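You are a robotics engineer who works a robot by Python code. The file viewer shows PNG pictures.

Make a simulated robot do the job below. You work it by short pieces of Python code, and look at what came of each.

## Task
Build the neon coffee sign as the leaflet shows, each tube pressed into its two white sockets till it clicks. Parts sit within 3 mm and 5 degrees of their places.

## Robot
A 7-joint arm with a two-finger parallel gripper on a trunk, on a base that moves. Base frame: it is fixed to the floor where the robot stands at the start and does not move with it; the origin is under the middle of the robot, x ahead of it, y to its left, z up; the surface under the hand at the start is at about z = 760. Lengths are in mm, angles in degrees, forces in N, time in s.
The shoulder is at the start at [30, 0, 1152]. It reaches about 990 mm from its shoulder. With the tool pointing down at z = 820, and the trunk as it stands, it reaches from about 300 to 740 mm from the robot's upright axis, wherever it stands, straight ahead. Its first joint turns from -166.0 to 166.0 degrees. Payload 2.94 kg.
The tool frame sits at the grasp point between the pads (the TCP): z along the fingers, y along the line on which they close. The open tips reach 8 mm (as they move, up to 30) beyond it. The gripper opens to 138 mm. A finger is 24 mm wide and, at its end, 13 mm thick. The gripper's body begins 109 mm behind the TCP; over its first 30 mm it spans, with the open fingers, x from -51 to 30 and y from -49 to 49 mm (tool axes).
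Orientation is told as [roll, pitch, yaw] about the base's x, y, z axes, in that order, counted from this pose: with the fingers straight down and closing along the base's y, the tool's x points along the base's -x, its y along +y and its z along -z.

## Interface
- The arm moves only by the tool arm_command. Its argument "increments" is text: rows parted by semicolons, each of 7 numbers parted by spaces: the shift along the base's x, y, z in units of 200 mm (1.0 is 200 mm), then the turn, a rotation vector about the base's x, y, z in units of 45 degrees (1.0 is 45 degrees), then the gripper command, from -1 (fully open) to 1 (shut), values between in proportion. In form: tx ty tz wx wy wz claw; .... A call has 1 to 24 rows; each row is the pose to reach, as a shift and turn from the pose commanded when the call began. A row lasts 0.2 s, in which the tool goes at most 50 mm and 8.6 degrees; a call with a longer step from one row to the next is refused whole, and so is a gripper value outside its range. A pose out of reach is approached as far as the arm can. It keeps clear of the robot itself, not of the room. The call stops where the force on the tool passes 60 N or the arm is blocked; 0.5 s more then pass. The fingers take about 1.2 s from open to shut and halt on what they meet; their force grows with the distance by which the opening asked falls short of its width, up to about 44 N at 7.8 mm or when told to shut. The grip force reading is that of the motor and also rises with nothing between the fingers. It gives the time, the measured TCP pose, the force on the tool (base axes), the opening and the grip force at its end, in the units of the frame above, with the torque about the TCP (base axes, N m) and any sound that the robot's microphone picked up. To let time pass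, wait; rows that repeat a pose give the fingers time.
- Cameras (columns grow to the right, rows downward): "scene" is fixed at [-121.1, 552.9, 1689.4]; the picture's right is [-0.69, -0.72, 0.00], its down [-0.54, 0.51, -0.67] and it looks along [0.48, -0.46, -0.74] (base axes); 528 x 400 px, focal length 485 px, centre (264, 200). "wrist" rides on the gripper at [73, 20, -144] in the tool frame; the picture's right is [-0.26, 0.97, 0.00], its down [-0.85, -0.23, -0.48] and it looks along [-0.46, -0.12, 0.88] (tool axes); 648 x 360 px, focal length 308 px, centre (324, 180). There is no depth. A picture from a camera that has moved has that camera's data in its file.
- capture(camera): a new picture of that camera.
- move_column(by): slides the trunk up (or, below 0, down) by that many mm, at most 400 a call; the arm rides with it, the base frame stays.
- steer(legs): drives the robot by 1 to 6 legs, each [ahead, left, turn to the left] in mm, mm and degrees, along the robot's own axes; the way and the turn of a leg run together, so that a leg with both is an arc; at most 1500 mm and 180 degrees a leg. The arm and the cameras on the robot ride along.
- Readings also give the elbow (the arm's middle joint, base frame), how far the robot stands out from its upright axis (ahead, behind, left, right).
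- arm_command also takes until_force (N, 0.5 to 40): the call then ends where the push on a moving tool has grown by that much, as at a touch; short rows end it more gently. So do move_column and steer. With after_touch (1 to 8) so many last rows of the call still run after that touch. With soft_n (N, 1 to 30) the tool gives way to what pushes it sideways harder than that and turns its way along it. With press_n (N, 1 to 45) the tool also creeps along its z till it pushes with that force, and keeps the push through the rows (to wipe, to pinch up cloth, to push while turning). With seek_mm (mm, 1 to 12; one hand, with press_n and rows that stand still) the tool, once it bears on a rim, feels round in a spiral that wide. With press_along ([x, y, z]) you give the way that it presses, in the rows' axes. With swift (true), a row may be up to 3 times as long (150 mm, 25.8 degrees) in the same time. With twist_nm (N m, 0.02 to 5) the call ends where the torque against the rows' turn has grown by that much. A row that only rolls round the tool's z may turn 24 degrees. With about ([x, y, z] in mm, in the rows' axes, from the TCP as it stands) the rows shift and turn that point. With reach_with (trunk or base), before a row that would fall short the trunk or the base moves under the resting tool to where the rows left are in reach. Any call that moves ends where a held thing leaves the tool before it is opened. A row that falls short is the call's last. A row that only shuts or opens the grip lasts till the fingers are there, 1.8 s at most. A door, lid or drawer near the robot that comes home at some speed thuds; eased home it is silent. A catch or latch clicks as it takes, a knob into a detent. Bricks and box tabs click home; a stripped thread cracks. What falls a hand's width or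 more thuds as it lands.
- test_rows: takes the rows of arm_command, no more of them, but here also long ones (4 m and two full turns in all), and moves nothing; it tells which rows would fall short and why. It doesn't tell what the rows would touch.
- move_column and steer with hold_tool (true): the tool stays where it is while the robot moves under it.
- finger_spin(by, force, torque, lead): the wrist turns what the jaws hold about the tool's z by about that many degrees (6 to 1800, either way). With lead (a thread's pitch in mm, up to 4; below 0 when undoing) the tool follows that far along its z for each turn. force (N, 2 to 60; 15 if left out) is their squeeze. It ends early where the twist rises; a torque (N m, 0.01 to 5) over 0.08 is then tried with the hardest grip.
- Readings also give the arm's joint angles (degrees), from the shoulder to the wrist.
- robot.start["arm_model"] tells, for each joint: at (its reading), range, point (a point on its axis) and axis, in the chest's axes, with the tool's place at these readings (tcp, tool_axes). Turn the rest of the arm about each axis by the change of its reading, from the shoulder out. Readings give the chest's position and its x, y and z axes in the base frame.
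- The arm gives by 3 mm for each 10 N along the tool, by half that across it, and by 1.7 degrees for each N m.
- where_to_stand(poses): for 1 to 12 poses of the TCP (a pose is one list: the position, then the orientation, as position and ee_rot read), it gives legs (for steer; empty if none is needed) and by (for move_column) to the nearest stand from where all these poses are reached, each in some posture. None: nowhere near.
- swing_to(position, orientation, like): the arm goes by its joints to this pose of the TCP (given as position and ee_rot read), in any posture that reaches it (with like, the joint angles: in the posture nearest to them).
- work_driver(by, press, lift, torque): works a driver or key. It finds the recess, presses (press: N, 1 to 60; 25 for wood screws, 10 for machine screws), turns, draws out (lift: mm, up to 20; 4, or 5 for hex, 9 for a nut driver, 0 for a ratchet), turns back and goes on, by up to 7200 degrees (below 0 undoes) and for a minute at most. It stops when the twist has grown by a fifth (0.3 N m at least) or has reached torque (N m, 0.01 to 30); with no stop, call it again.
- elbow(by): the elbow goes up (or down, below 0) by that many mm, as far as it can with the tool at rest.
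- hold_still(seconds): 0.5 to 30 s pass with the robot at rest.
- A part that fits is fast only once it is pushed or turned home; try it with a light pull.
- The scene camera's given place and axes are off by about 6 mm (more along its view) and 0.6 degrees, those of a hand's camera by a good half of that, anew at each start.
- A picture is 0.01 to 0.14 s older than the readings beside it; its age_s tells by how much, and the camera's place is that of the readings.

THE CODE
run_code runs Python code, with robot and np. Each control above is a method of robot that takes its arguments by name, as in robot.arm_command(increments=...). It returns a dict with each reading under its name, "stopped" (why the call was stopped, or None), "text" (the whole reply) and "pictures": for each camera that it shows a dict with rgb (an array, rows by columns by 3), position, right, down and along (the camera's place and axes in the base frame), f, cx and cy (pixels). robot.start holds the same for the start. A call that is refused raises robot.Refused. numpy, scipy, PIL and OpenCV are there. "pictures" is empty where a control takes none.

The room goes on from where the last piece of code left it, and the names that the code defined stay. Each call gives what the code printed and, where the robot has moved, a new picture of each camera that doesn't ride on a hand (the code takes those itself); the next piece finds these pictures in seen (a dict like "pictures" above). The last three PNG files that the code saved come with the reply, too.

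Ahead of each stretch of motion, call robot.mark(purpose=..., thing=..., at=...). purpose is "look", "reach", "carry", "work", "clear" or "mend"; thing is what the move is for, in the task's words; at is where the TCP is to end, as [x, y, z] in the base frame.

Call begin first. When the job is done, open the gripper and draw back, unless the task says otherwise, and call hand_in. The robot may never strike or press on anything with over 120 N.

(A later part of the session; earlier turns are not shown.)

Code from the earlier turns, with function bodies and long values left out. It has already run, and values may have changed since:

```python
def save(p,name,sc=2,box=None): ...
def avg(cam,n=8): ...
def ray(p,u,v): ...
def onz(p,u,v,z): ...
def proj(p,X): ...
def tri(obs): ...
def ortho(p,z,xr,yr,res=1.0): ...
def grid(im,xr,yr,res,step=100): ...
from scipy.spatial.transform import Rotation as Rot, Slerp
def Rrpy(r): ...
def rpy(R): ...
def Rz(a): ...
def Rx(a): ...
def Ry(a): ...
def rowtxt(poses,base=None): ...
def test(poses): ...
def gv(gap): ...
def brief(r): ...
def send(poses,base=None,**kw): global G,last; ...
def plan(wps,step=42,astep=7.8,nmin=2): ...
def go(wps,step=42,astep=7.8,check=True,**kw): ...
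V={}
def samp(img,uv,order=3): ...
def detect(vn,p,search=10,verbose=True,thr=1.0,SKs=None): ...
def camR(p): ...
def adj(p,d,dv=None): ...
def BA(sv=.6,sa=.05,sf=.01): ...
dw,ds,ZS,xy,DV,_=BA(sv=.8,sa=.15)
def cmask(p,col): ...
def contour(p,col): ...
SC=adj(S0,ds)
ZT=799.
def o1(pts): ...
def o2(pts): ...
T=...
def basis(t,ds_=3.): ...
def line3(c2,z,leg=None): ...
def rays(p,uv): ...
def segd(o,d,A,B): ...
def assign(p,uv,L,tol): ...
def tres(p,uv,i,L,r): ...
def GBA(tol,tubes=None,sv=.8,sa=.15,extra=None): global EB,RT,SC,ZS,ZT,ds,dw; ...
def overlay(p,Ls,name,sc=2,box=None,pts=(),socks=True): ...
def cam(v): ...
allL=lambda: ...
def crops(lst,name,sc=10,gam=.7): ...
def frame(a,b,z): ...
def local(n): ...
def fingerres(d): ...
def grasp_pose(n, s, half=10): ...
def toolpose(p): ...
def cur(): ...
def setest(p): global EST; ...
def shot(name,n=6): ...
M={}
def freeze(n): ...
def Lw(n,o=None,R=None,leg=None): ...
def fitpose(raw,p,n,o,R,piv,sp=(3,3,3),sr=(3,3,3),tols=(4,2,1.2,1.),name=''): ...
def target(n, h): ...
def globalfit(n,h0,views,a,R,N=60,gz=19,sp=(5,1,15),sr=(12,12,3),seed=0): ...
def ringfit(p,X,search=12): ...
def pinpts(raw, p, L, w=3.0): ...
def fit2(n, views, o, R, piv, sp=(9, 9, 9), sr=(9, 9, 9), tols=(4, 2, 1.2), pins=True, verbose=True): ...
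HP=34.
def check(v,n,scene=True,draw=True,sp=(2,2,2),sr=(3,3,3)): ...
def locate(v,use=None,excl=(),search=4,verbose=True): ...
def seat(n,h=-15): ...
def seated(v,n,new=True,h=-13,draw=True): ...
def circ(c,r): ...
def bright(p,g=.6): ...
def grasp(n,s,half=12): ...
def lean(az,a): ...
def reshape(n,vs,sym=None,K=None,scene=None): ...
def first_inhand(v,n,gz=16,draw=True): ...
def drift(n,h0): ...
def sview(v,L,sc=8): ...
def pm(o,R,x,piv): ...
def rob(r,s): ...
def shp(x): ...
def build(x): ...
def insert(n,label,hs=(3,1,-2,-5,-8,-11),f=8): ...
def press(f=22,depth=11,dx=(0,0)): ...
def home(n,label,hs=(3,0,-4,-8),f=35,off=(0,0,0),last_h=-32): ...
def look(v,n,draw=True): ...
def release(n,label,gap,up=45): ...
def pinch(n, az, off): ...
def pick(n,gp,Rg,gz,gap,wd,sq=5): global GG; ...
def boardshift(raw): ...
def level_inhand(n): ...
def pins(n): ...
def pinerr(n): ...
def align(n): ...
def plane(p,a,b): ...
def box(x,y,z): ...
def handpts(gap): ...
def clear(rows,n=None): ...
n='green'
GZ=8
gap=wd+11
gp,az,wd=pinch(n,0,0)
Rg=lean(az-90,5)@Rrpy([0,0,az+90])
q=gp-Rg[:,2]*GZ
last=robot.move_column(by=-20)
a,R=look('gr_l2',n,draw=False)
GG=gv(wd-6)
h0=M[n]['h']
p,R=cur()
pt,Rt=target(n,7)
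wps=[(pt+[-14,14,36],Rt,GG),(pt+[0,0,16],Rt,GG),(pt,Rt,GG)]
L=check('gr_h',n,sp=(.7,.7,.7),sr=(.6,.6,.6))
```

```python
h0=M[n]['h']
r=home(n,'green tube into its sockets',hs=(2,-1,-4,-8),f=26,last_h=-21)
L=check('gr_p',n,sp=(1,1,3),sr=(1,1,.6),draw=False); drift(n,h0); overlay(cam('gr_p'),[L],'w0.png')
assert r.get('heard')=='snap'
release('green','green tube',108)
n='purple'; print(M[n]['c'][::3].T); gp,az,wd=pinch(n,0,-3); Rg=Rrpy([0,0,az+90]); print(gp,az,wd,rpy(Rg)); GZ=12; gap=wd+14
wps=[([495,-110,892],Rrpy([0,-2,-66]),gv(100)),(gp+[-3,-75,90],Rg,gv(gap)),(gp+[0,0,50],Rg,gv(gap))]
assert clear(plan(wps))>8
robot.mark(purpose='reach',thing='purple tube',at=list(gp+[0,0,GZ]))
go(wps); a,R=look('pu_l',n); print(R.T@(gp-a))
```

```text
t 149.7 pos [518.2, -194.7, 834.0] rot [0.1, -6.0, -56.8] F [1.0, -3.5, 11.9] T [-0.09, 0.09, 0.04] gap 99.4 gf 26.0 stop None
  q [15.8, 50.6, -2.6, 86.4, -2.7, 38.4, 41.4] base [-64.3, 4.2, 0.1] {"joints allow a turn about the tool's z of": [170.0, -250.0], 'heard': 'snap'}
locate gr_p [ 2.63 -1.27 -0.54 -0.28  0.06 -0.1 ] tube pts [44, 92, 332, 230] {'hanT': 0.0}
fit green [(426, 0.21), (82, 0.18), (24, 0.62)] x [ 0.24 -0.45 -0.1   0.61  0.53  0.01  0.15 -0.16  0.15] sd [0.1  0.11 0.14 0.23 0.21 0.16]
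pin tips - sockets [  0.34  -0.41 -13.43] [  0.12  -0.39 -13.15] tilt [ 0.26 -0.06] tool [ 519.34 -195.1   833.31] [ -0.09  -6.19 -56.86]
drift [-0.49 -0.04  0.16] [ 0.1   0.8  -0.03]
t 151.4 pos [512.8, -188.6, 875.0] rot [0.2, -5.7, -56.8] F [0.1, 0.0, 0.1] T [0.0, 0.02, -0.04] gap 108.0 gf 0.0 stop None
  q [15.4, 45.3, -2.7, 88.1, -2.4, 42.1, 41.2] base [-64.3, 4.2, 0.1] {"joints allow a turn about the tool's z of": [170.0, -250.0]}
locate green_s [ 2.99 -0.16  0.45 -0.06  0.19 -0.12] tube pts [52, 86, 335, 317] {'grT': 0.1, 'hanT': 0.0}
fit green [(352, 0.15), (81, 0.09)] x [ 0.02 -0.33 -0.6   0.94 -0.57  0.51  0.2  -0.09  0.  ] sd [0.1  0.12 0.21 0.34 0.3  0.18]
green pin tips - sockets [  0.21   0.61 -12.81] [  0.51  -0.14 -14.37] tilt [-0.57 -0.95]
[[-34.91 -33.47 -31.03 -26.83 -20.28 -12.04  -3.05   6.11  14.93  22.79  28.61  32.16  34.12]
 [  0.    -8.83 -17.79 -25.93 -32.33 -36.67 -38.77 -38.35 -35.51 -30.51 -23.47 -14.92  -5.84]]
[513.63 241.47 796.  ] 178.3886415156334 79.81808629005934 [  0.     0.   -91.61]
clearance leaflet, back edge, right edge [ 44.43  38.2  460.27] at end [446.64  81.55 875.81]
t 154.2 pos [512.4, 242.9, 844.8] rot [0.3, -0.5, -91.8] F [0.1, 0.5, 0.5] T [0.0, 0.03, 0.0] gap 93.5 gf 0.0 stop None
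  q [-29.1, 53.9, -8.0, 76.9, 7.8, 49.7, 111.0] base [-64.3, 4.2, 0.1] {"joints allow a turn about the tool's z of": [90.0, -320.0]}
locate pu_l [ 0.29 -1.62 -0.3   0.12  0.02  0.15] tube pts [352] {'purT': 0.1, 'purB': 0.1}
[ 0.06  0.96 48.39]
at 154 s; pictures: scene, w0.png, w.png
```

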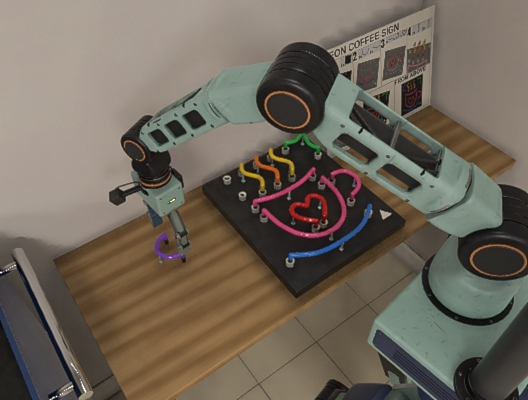

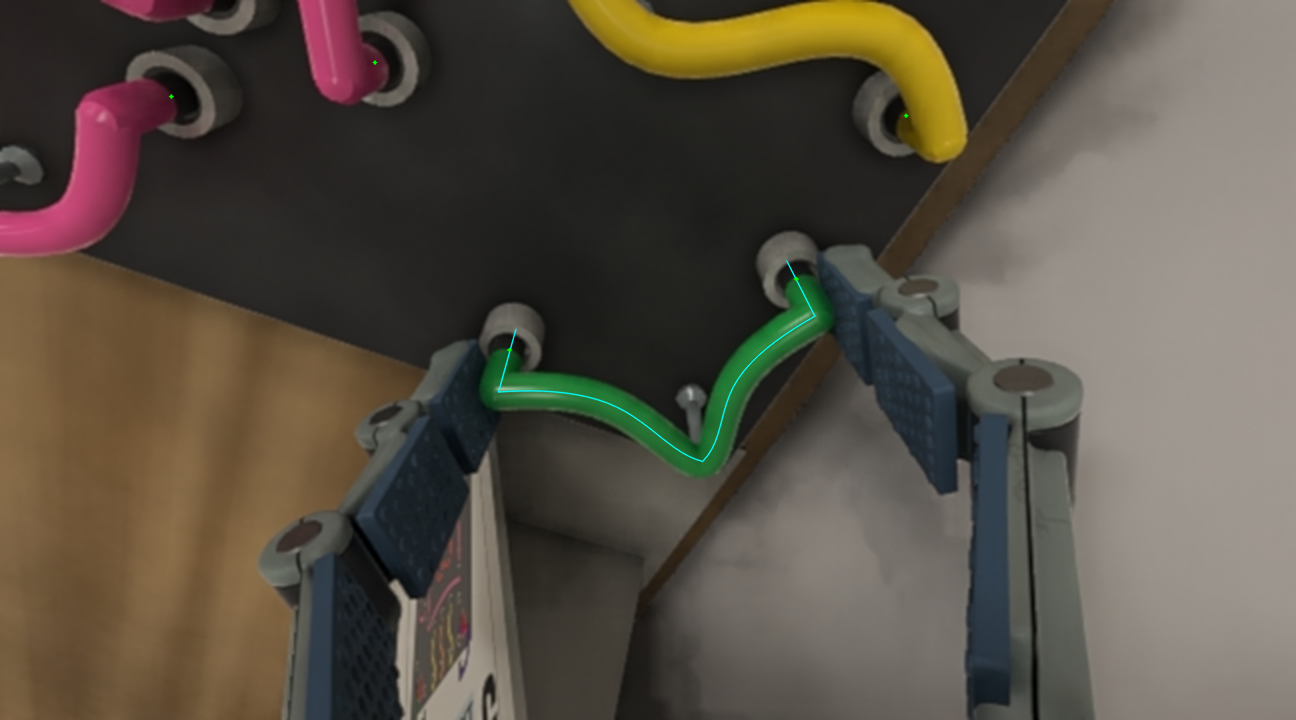

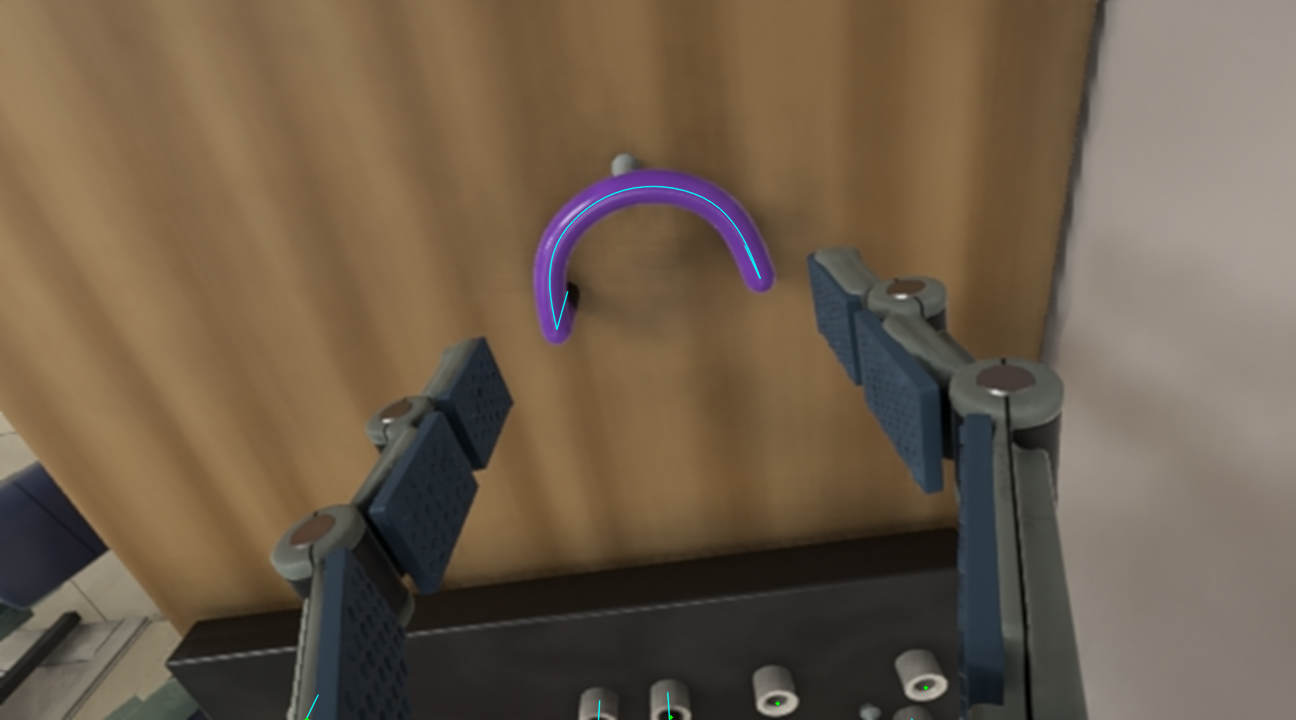

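```python
M['green'].update(dict(zip('oR',seat('green',-12.7))))
gp,az,wd=pinch(n,0,-2)
pick(n,gp,Rg,GZ,gap,wd,sq=6); level_inhand(n); h0=M[n]['h']
p,R=cur(); pt,Rt=target(n,7); print(pt,rpy(Rt))
robot.mark(purpose='carry',thing='purple tube',at=list(target(n,-12)[0]))
wps=[(p+[0,-3,42],R,GG),(p+[8,-60,76],R,GG),(pt+[-2,12,27],Rt,GG),(pt,Rt,GG)]
assert clear(plan(wps),n)>8; go(wps,step=34)
L=check('pu_h',n,sp=(.7,.7,.7),sr=(.5,.5,.5)); drift(n,h0); sview('pu_h',L)
```

```text
t 155.4 pos [513.6, 239.7, 809.0] rot [-0.1, 0.1, -91.8] F [-0.5, -0.5, 0.4] T [0.05, 0.01, -0.01] gap 93.5 gf 0.0 stop None
  q [-28.1, 57.8, -7.4, 75.8, 8.6, 47.0, 110.0] base [-64.3, 4.2, 0.1] {"joints allow a turn about the tool's z of": [90.0, -320.0]}
t 156.6 pos [513.7, 239.9, 809.0] rot [0.0, 0.1, -91.8] F [0.6, -0.7, 0.2] T [-0.01, -0.01, 0.02] gap 80.1 gf 26.0 stop None
  q [-28.1, 57.7, -7.4, 75.8, 8.6, 47.0, 110.0] base [-64.3, 4.2, 0.1] {'mean force': [-0.1, -0.17, 0.39], "joints allow a turn about the tool's z of": [90.0, -320.0]}
locate purple_g [ 0.4  -1.2   0.   -0.15  0.    0.  ] tube pts [] {}
fit purple [(384, 0.13), (75, 0.49), (10, 0.07)] x [-0.07 -1.68 -0.6   0.18  0.36  0.4  -0.05 -0.04  0.92] sd [0.03 0.05 0.16 0.31 0.22 0.13]
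in hand at [ 5.58 33.66 14.05] tilt [ 0.36 -0.18]
fit purple [(383, 0.12), (76, 0.47), (10, 0.01)] x [-0.07 -1.64 -0.43  0.    0.    0.57 -0.07 -0.05  0.57] sd [0.03 0.04 0.15 0.02 0.02 0.1 ]
[546.7   21.98 859.24] [ -0.1   -0.15 -98.07]
clearance leaflet, back edge, right edge [228.28  30.85 661.44] at end [228.28  30.85 661.44]
t 159.1 pos [547.5, 27.2, 857.3] rot [0.0, 0.1, -97.7] F [0.1, -0.1, -0.5] T [0.0, 0.02, 0.0] gap 80.1 gf 25.2 stop None
  q [-9.1, 50.5, -10.2, 81.7, 10.6, 48.7, 93.3] base [-64.3, 4.2, 0.1] {"joints allow a turn about the tool's z of": [100.0, -310.0]}
locate pu_h [ 2.24 -2.75 -0.34  0.05  0.29 -0.1 ] tube pts [472, 31, 215, 262, 306, 245, 364, 59] {'orT': 0.2, 'y2T': 0.1, 'grT': 0.1, 'rimR': 0.3, 'cupL': 0.1}
fit purple [(388, 0.16), (78, 0.11), (10, 0.05)] x [ 0.02 -0.09 -0.27  0.01  0.21 -0.18  0.13 -0.03  0.63] sd [0.04 0.04 0.16 0.24 0.2  0.11]
pin tips - sockets [0.91 2.78 4.08] [0.85 2.73 4.46] tilt [ 0.27 -0.37] tool [547.74  24.52 856.77] [ -0.2    0.2  -97.84]
drift [-0.09  0.03  0.26] [ 0.21 -0.02  0.18]
at 159 s; pictures: scene, w0.png, w.png, s.png
```

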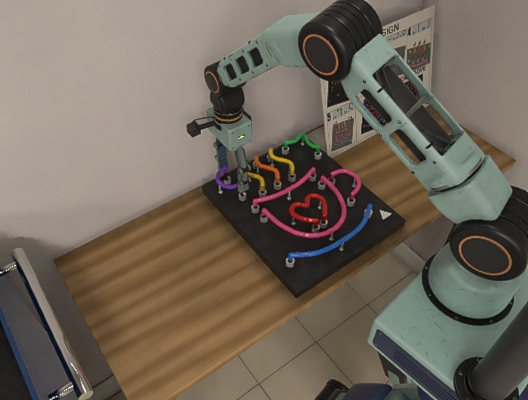

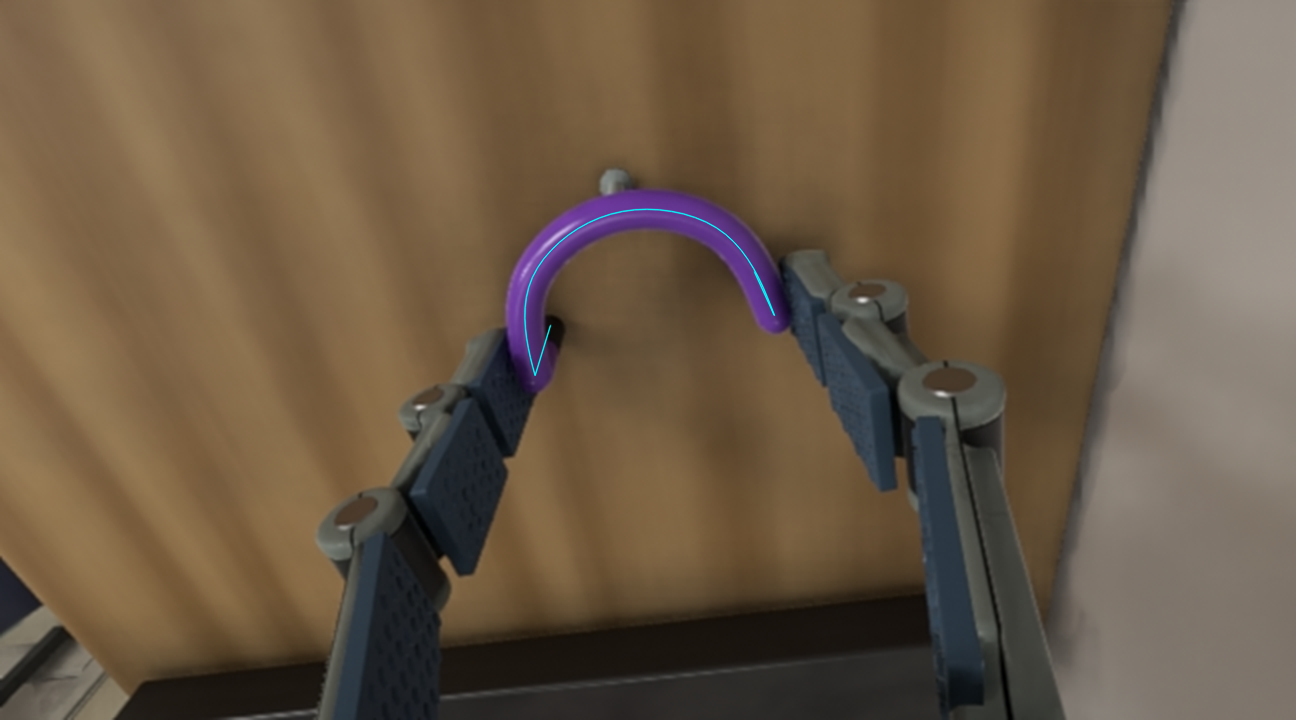

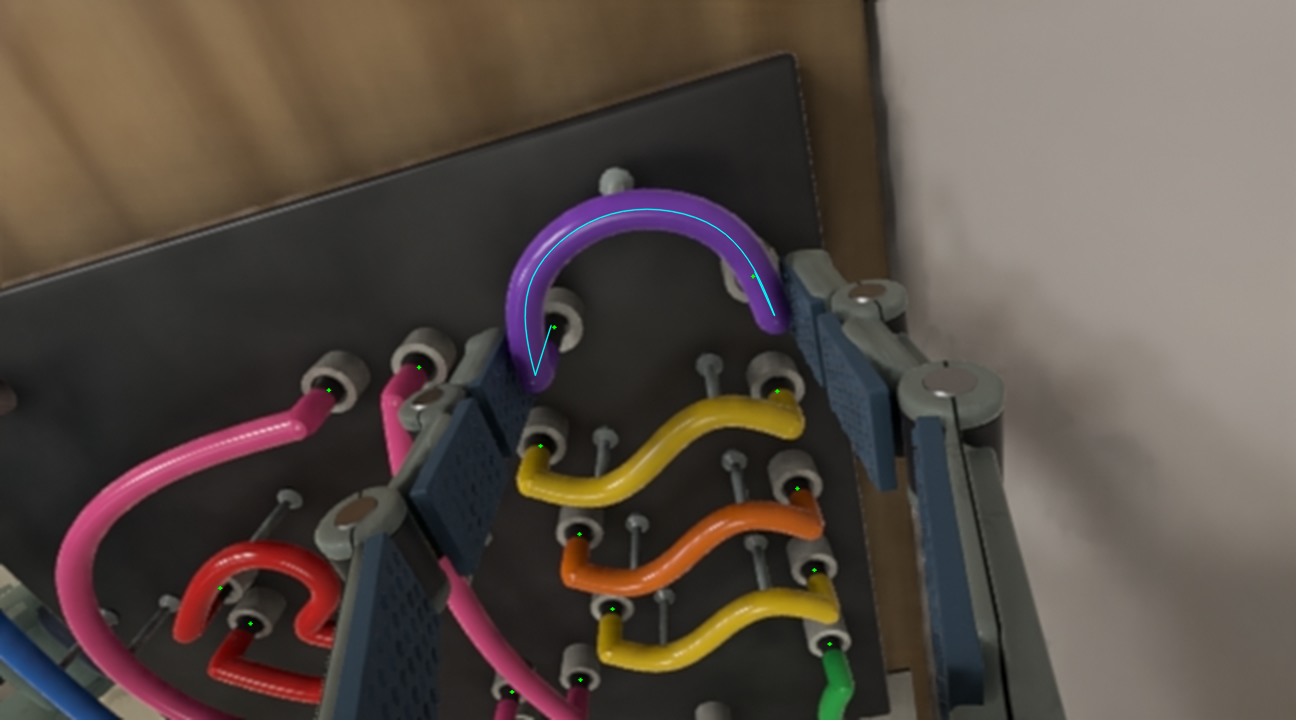

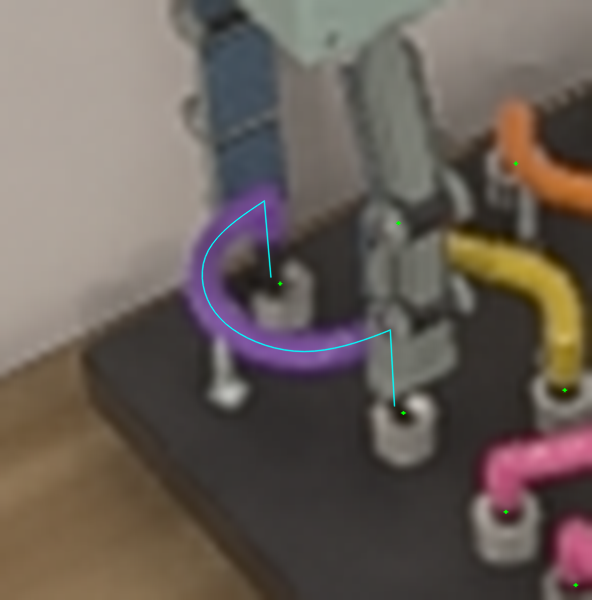

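```python
h0=M[n]['h']
r=home(n,'purple tube into its sockets',hs=(3,0,-4,-8),f=26,last_h=-21)
L=check('pu_p',n,sp=(1,1,3),sr=(1,1,.6)); drift(n,h0)
```

```text
t 161.1 pos [545.7, 24.1, 838.7] rot [0.3, 0.0, -97.8] F [-2.9, 3.0, 12.4] T [0.1, 0.17, -0.03] gap 80.1 gf 25.8 stop None
  q [-8.8, 52.3, -10.0, 81.9, 10.9, 46.5, 92.9] base [-64.3, 4.2, 0.1] {"joints allow a turn about the tool's z of": [110.0, -310.0], 'heard': 'snap'}
locate pu_p [ 1.71 -0.91 -1.01  0.16  0.28  0.04] tube pts [406, 181, 290, 332, 255, 336, 29] {'grT': 0.1, 'y1B': 0.3, 'cupL': 0.1}
fit purple [(389, 0.13), (72, 0.18), (4, 0.85)] x [ 0.08  0.04  0.41  0.82  0.32 -0.15  0.12  0.01  0.17] sd [0.04 0.04 0.16 0.27 0.21 0.11]
pin tips - sockets [  0.06   0.44 -13.31] [  0.02   0.58 -12.7 ] tilt [ 0.37 -1.03] tool [546.84  21.85 839.09] [  0.03   0.07 -97.86]
drift [ 0.07  0.06 -0.41] [0.43 0.77 0.15]
at 161 s; pictures: scene, w.png
```

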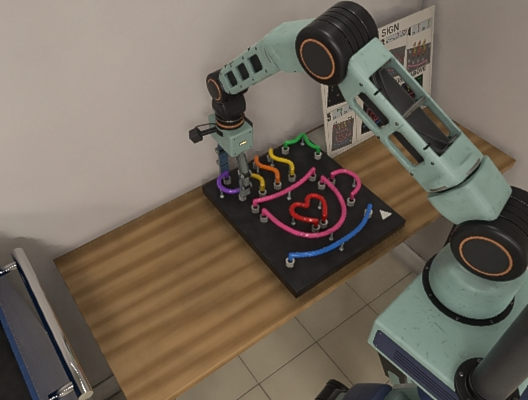

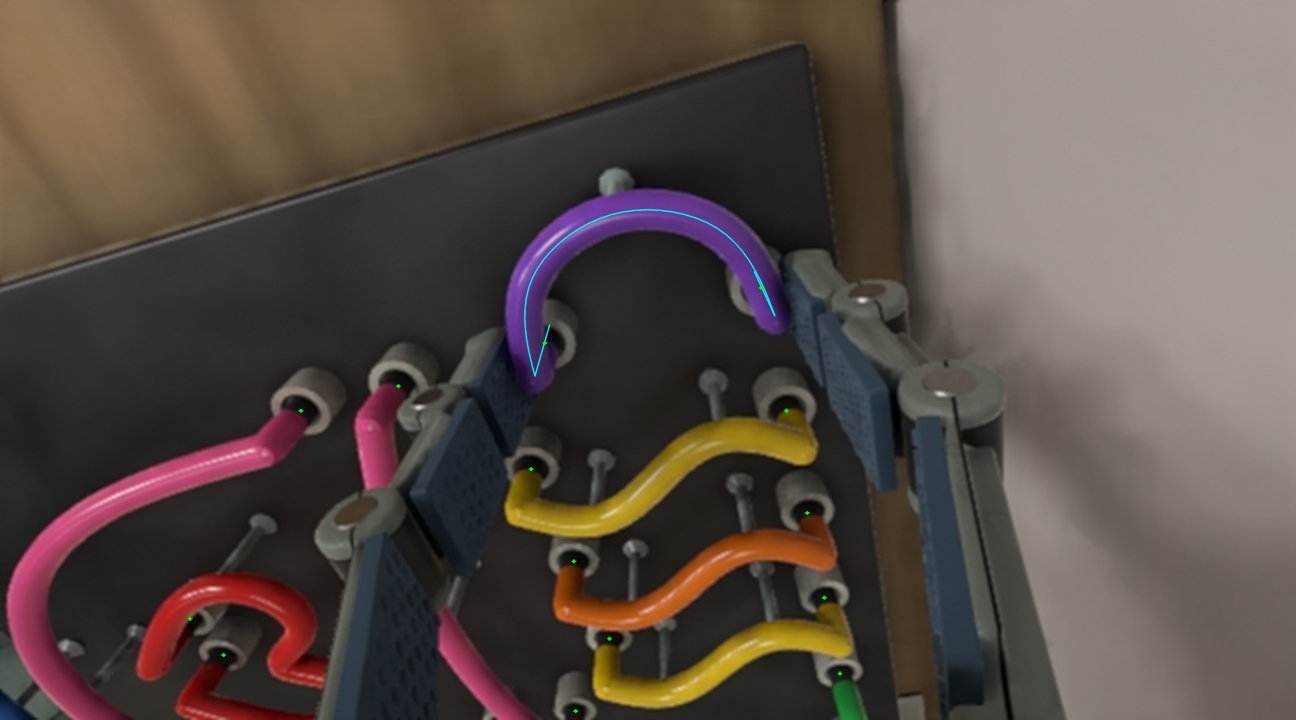

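```python
release('purple','purple tube',89)
p,R=cur(); q=[410,30,1000]
robot.mark(purpose='clear',thing='finished neon coffee sign',at=q)
r=go([(p+[-30,2,45],R,gv(100)),(q,R,-1)]); assert 'heard' not in r
shot('end',10); V['end']['scene']=avg('scene',12); pe=locate('end'); boardshift(V['end']['scene'])
for k in M:
    o0,R0_=seat(k,-12.7); o,Rk=fit2(k,[(V['end'],pe,2),(V['end']['scene'],SC,3)],o0,R0_,o0,sp=(1,1,3),sr=(2,2,2),pins=False,verbose=False)
    print(k,'offset',(o-o0).round(1),'turn',Rot.from_matrix(Rk@R0_.T).as_rotvec(degrees=True).round(1))
save(V['end'],'w.png',2); save(V['end']['scene'],'s.png',5,(190,0,470,305))
```

```text
t 162.7 pos [547.5, 22.4, 881.4] rot [0.6, 0.0, -97.9] F [0.3, -0.5, 0.2] T [0.02, 0.02, 0.03] gap 88.8 gf 0.0 stop None
  q [-9.2, 48.0, -10.9, 82.0, 10.4, 50.4, 93.1] base [-64.3, 4.2, 0.1] {"joints allow a turn about the tool's z of": [100.0, -310.0]}
locate purple_s [ 2.14 -1.8  -0.19  0.13  0.14 -0.  ] tube pts [639, 80, 224, 240, 280, 207, 17, 232, 160] {'y2T': 0.3, 'rimR': 0.0, 'cupL': 0.1}
fit purple [(358, 0.11), (85, 0.14)] x [ 0.37  0.08 -0.47  1.5   0.91 -0.21  0.19  0.03  0.  ] sd [0.04 0.05 0.19 0.37 0.24 0.13]
purple pin tips - sockets [ -0.16   0.85 -14.12] [ -0.17   1.09 -12.79] tilt [ 0.9 -1.5]
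t 164.3 pos [404.4, 31.7, 1000.7] rot [0.4, -0.1, -97.9] F [-0.5, -0.5, 1.1] T [0.01, -0.04, 0.02] gap 137.7 gf 0.0 stop None
  q [-15.1, 18.6, -12.7, 110.5, 4.9, 51.0, 97.8] base [-64.3, 4.2, 0.1] {"joints allow a turn about the tool's z of": [120.0, -330.0]}
locate end [ 3.08 -1.74  0.18 -0.05 -0.23  0.02] tube pts [581, 367, 305, 234, 96, 219, 97, 184, 363, 184] {'y1B': 0.2, 'sauR': 0.2}
board {'purT': [-1.1, 0.8], 'y1B': [-0.2, 0.1], 'orB': [-0.0, -0.1], 'hanB': [-0.1, 0.4], 'sauL': [0.1, -0.0]}
cup offset [-0.2 -0.4 -0.3] turn [-0.2  0.3 -0.4]
saucer offset [-0.5 -0.  -0.4] turn [ 0.1  1.1 -0. ]
rim offset [-0.1  0.2 -0.1] turn [-0.1 -0.2 -0.1]
purple offset [ 0.3  0.1 -0.6] turn [ 1.3 -0.7  0.2]
yB offset [-0.5  0.9  1.2] turn [-0.2  1.8 -1.6]
yA offset [-0.2  0.3  0.6] turn [ 0.3 -0.1 -0.1]
orange offset [ 0.1 -0.2 -0.4] turn [-0.5  0.2  0. ]
handle offset [-0.4 -0.2  0.2] turn [ 0.4 -0.   0.2]
heart offset [0.2 0.1 0.2] turn [-0.3 -0.1  0.1]
green offset [ 0.1  0.2 -0.1] turn [ 0.6  0.9 -0.1]
at 164 s; pictures: scene, w.png, s.png
```

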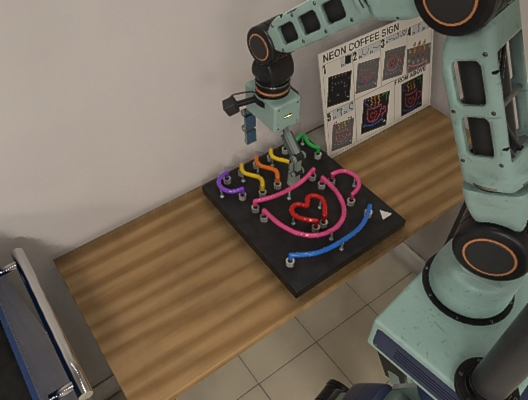

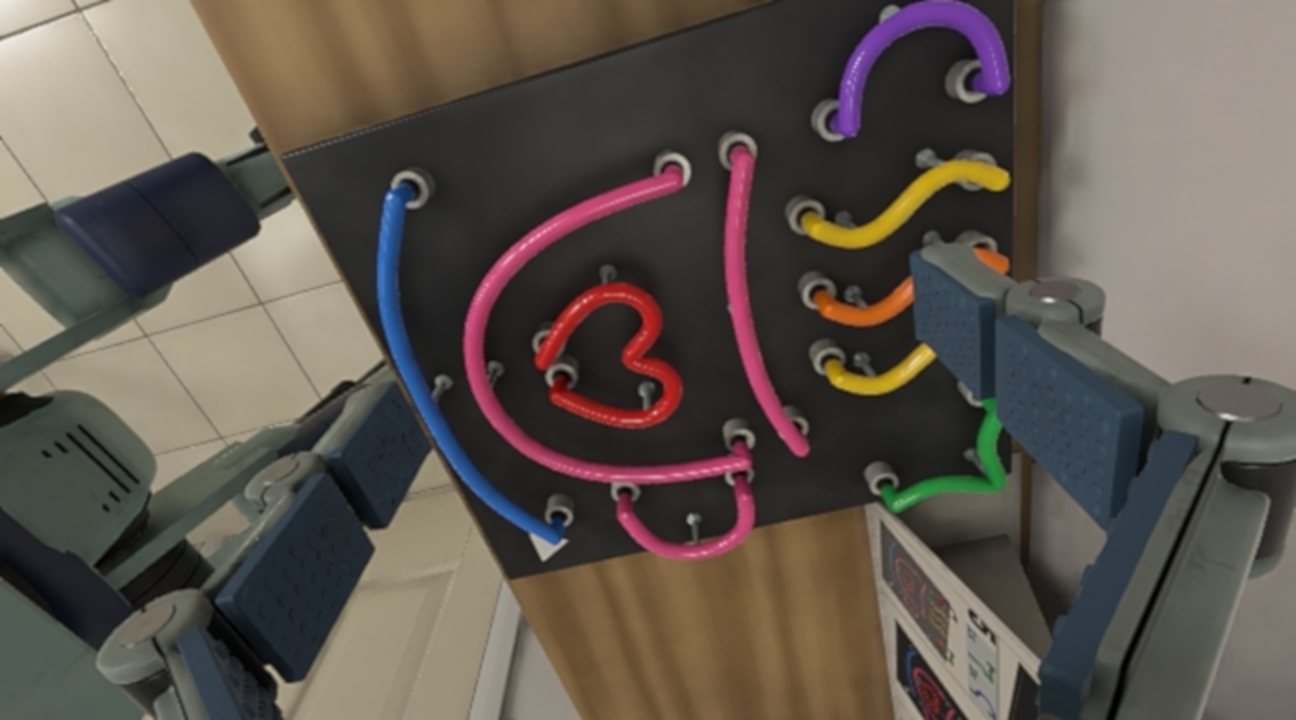

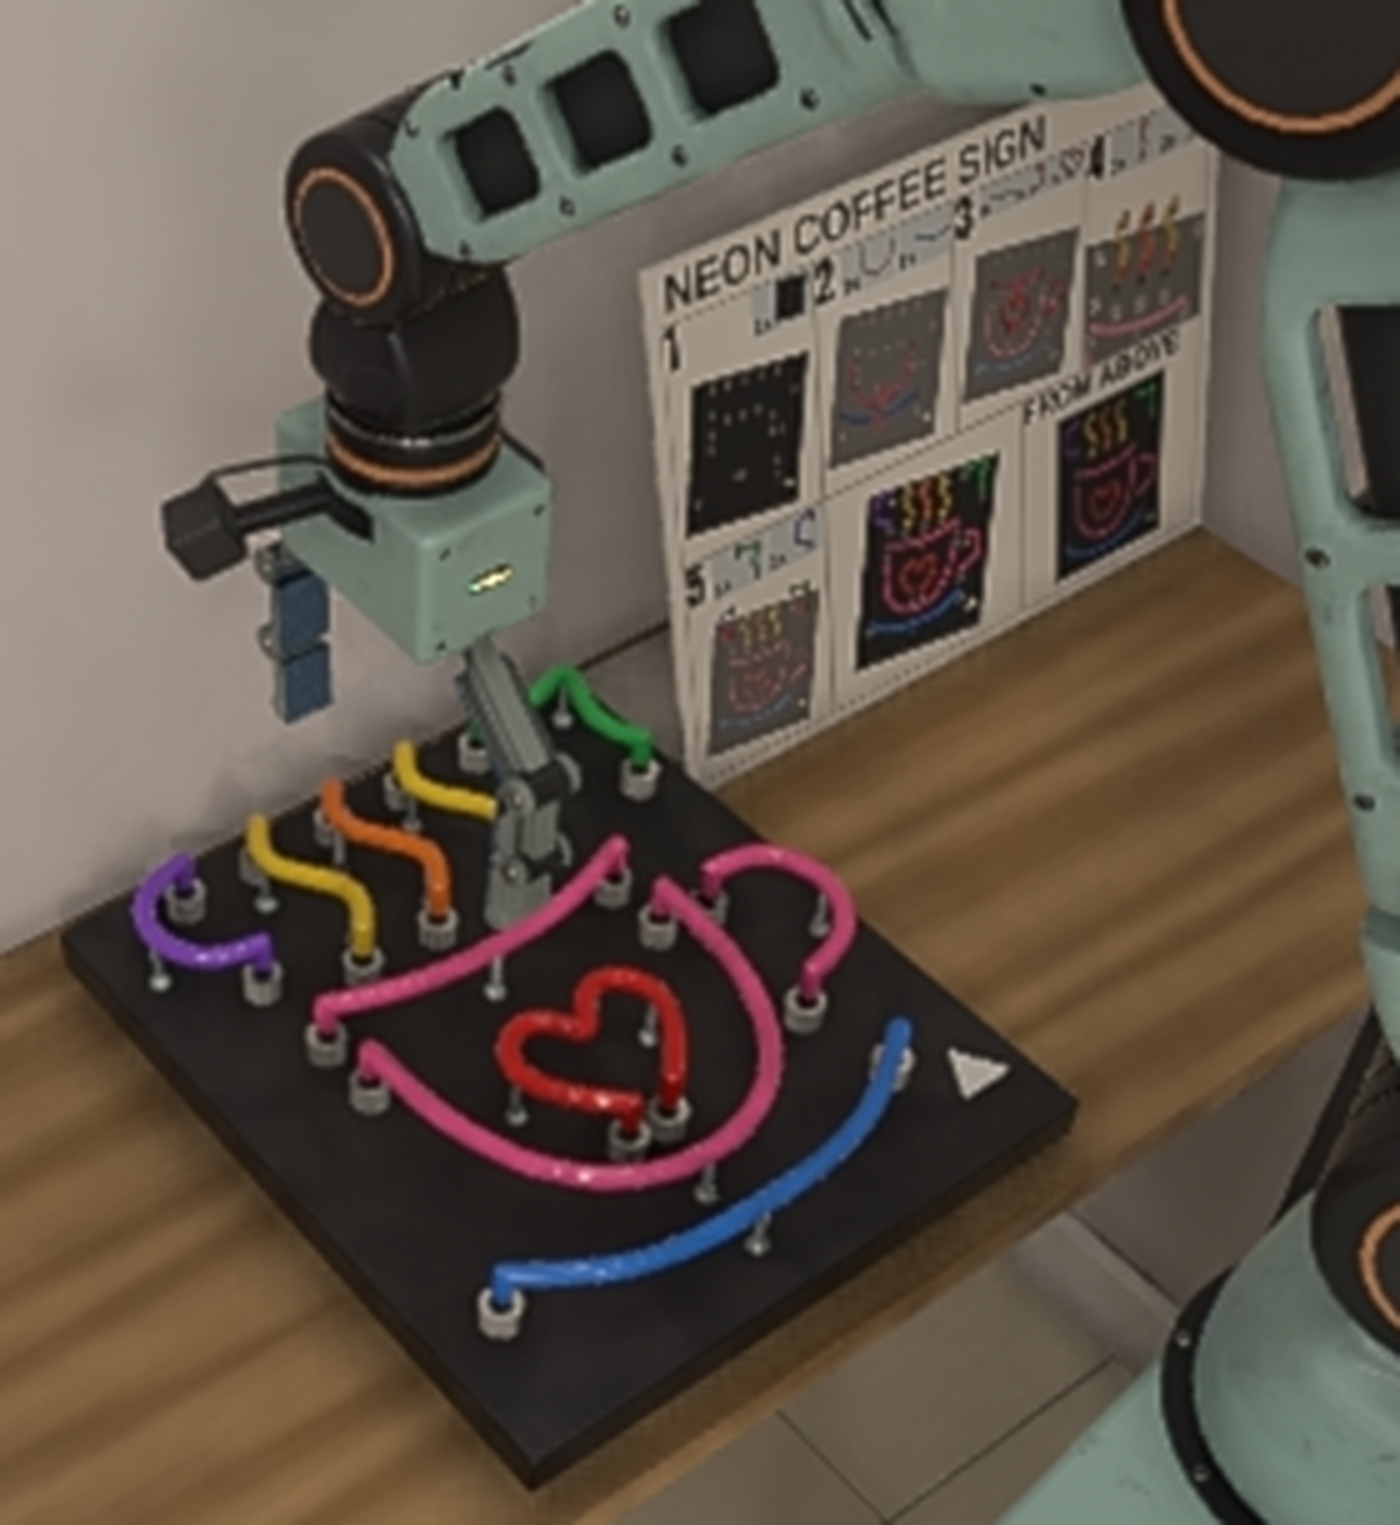

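```python
for k in ('yB','yA','orange'):
    o0,R0_=seat(k,-12.7)
    for vs in (['purple_s','green_s'],['pu_h','gr_h'],['pu_p','gr_c']):
        o,Rk=fit2(k,[(V[v],cam(v),2) for v in vs]+[(V[vs[0]]['scene'],SC,3)],o0,R0_,o0,sp=(1,1,3),sr=(2,2,2),pins=False,verbose=False)
        print(k,vs,(o-o0).round(2),Rot.from_matrix(Rk@R0_.T).as_rotvec(degrees=True).round(1))
```

```text
yB ['purple_s', 'green_s'] [-0.04  0.03 -0.12] [ 1.4  0.3 -0.3]
yB ['pu_h', 'gr_h'] [ 0.01  0.03 -0.12] [ 1.3  0.3 -0.3]
yB ['pu_p', 'gr_c'] [-0.09  0.06 -0.05] [ 0.7  0.3 -0.2]
yA ['purple_s', 'green_s'] [ 0.11 -0.24 -0.51] [-0.1  0.8 -0.5]
yA ['pu_h', 'gr_h'] [ 0.02 -0.13 -0.22] [ 0.5 -0.  -0. ]
yA ['pu_p', 'gr_c'] [ 0.   -0.32 -0.45] [-0.2  0.5 -0.5]
orange ['purple_s', 'green_s'] [-0.16 -0.5  -0.71] [-0.6  0.7 -0.4]
orange ['pu_h', 'gr_h'] [-0.2  -0.42 -0.58] [ 0.2  0.5 -0.3]
orange ['pu_p', 'gr_c'] [-0.09  0.01 -0.06] [0.6 0.3 0.1]
at 164 s; pictures: none, as the robot has not moved
```

Request:
hand_in()

```text
Handed in.
```

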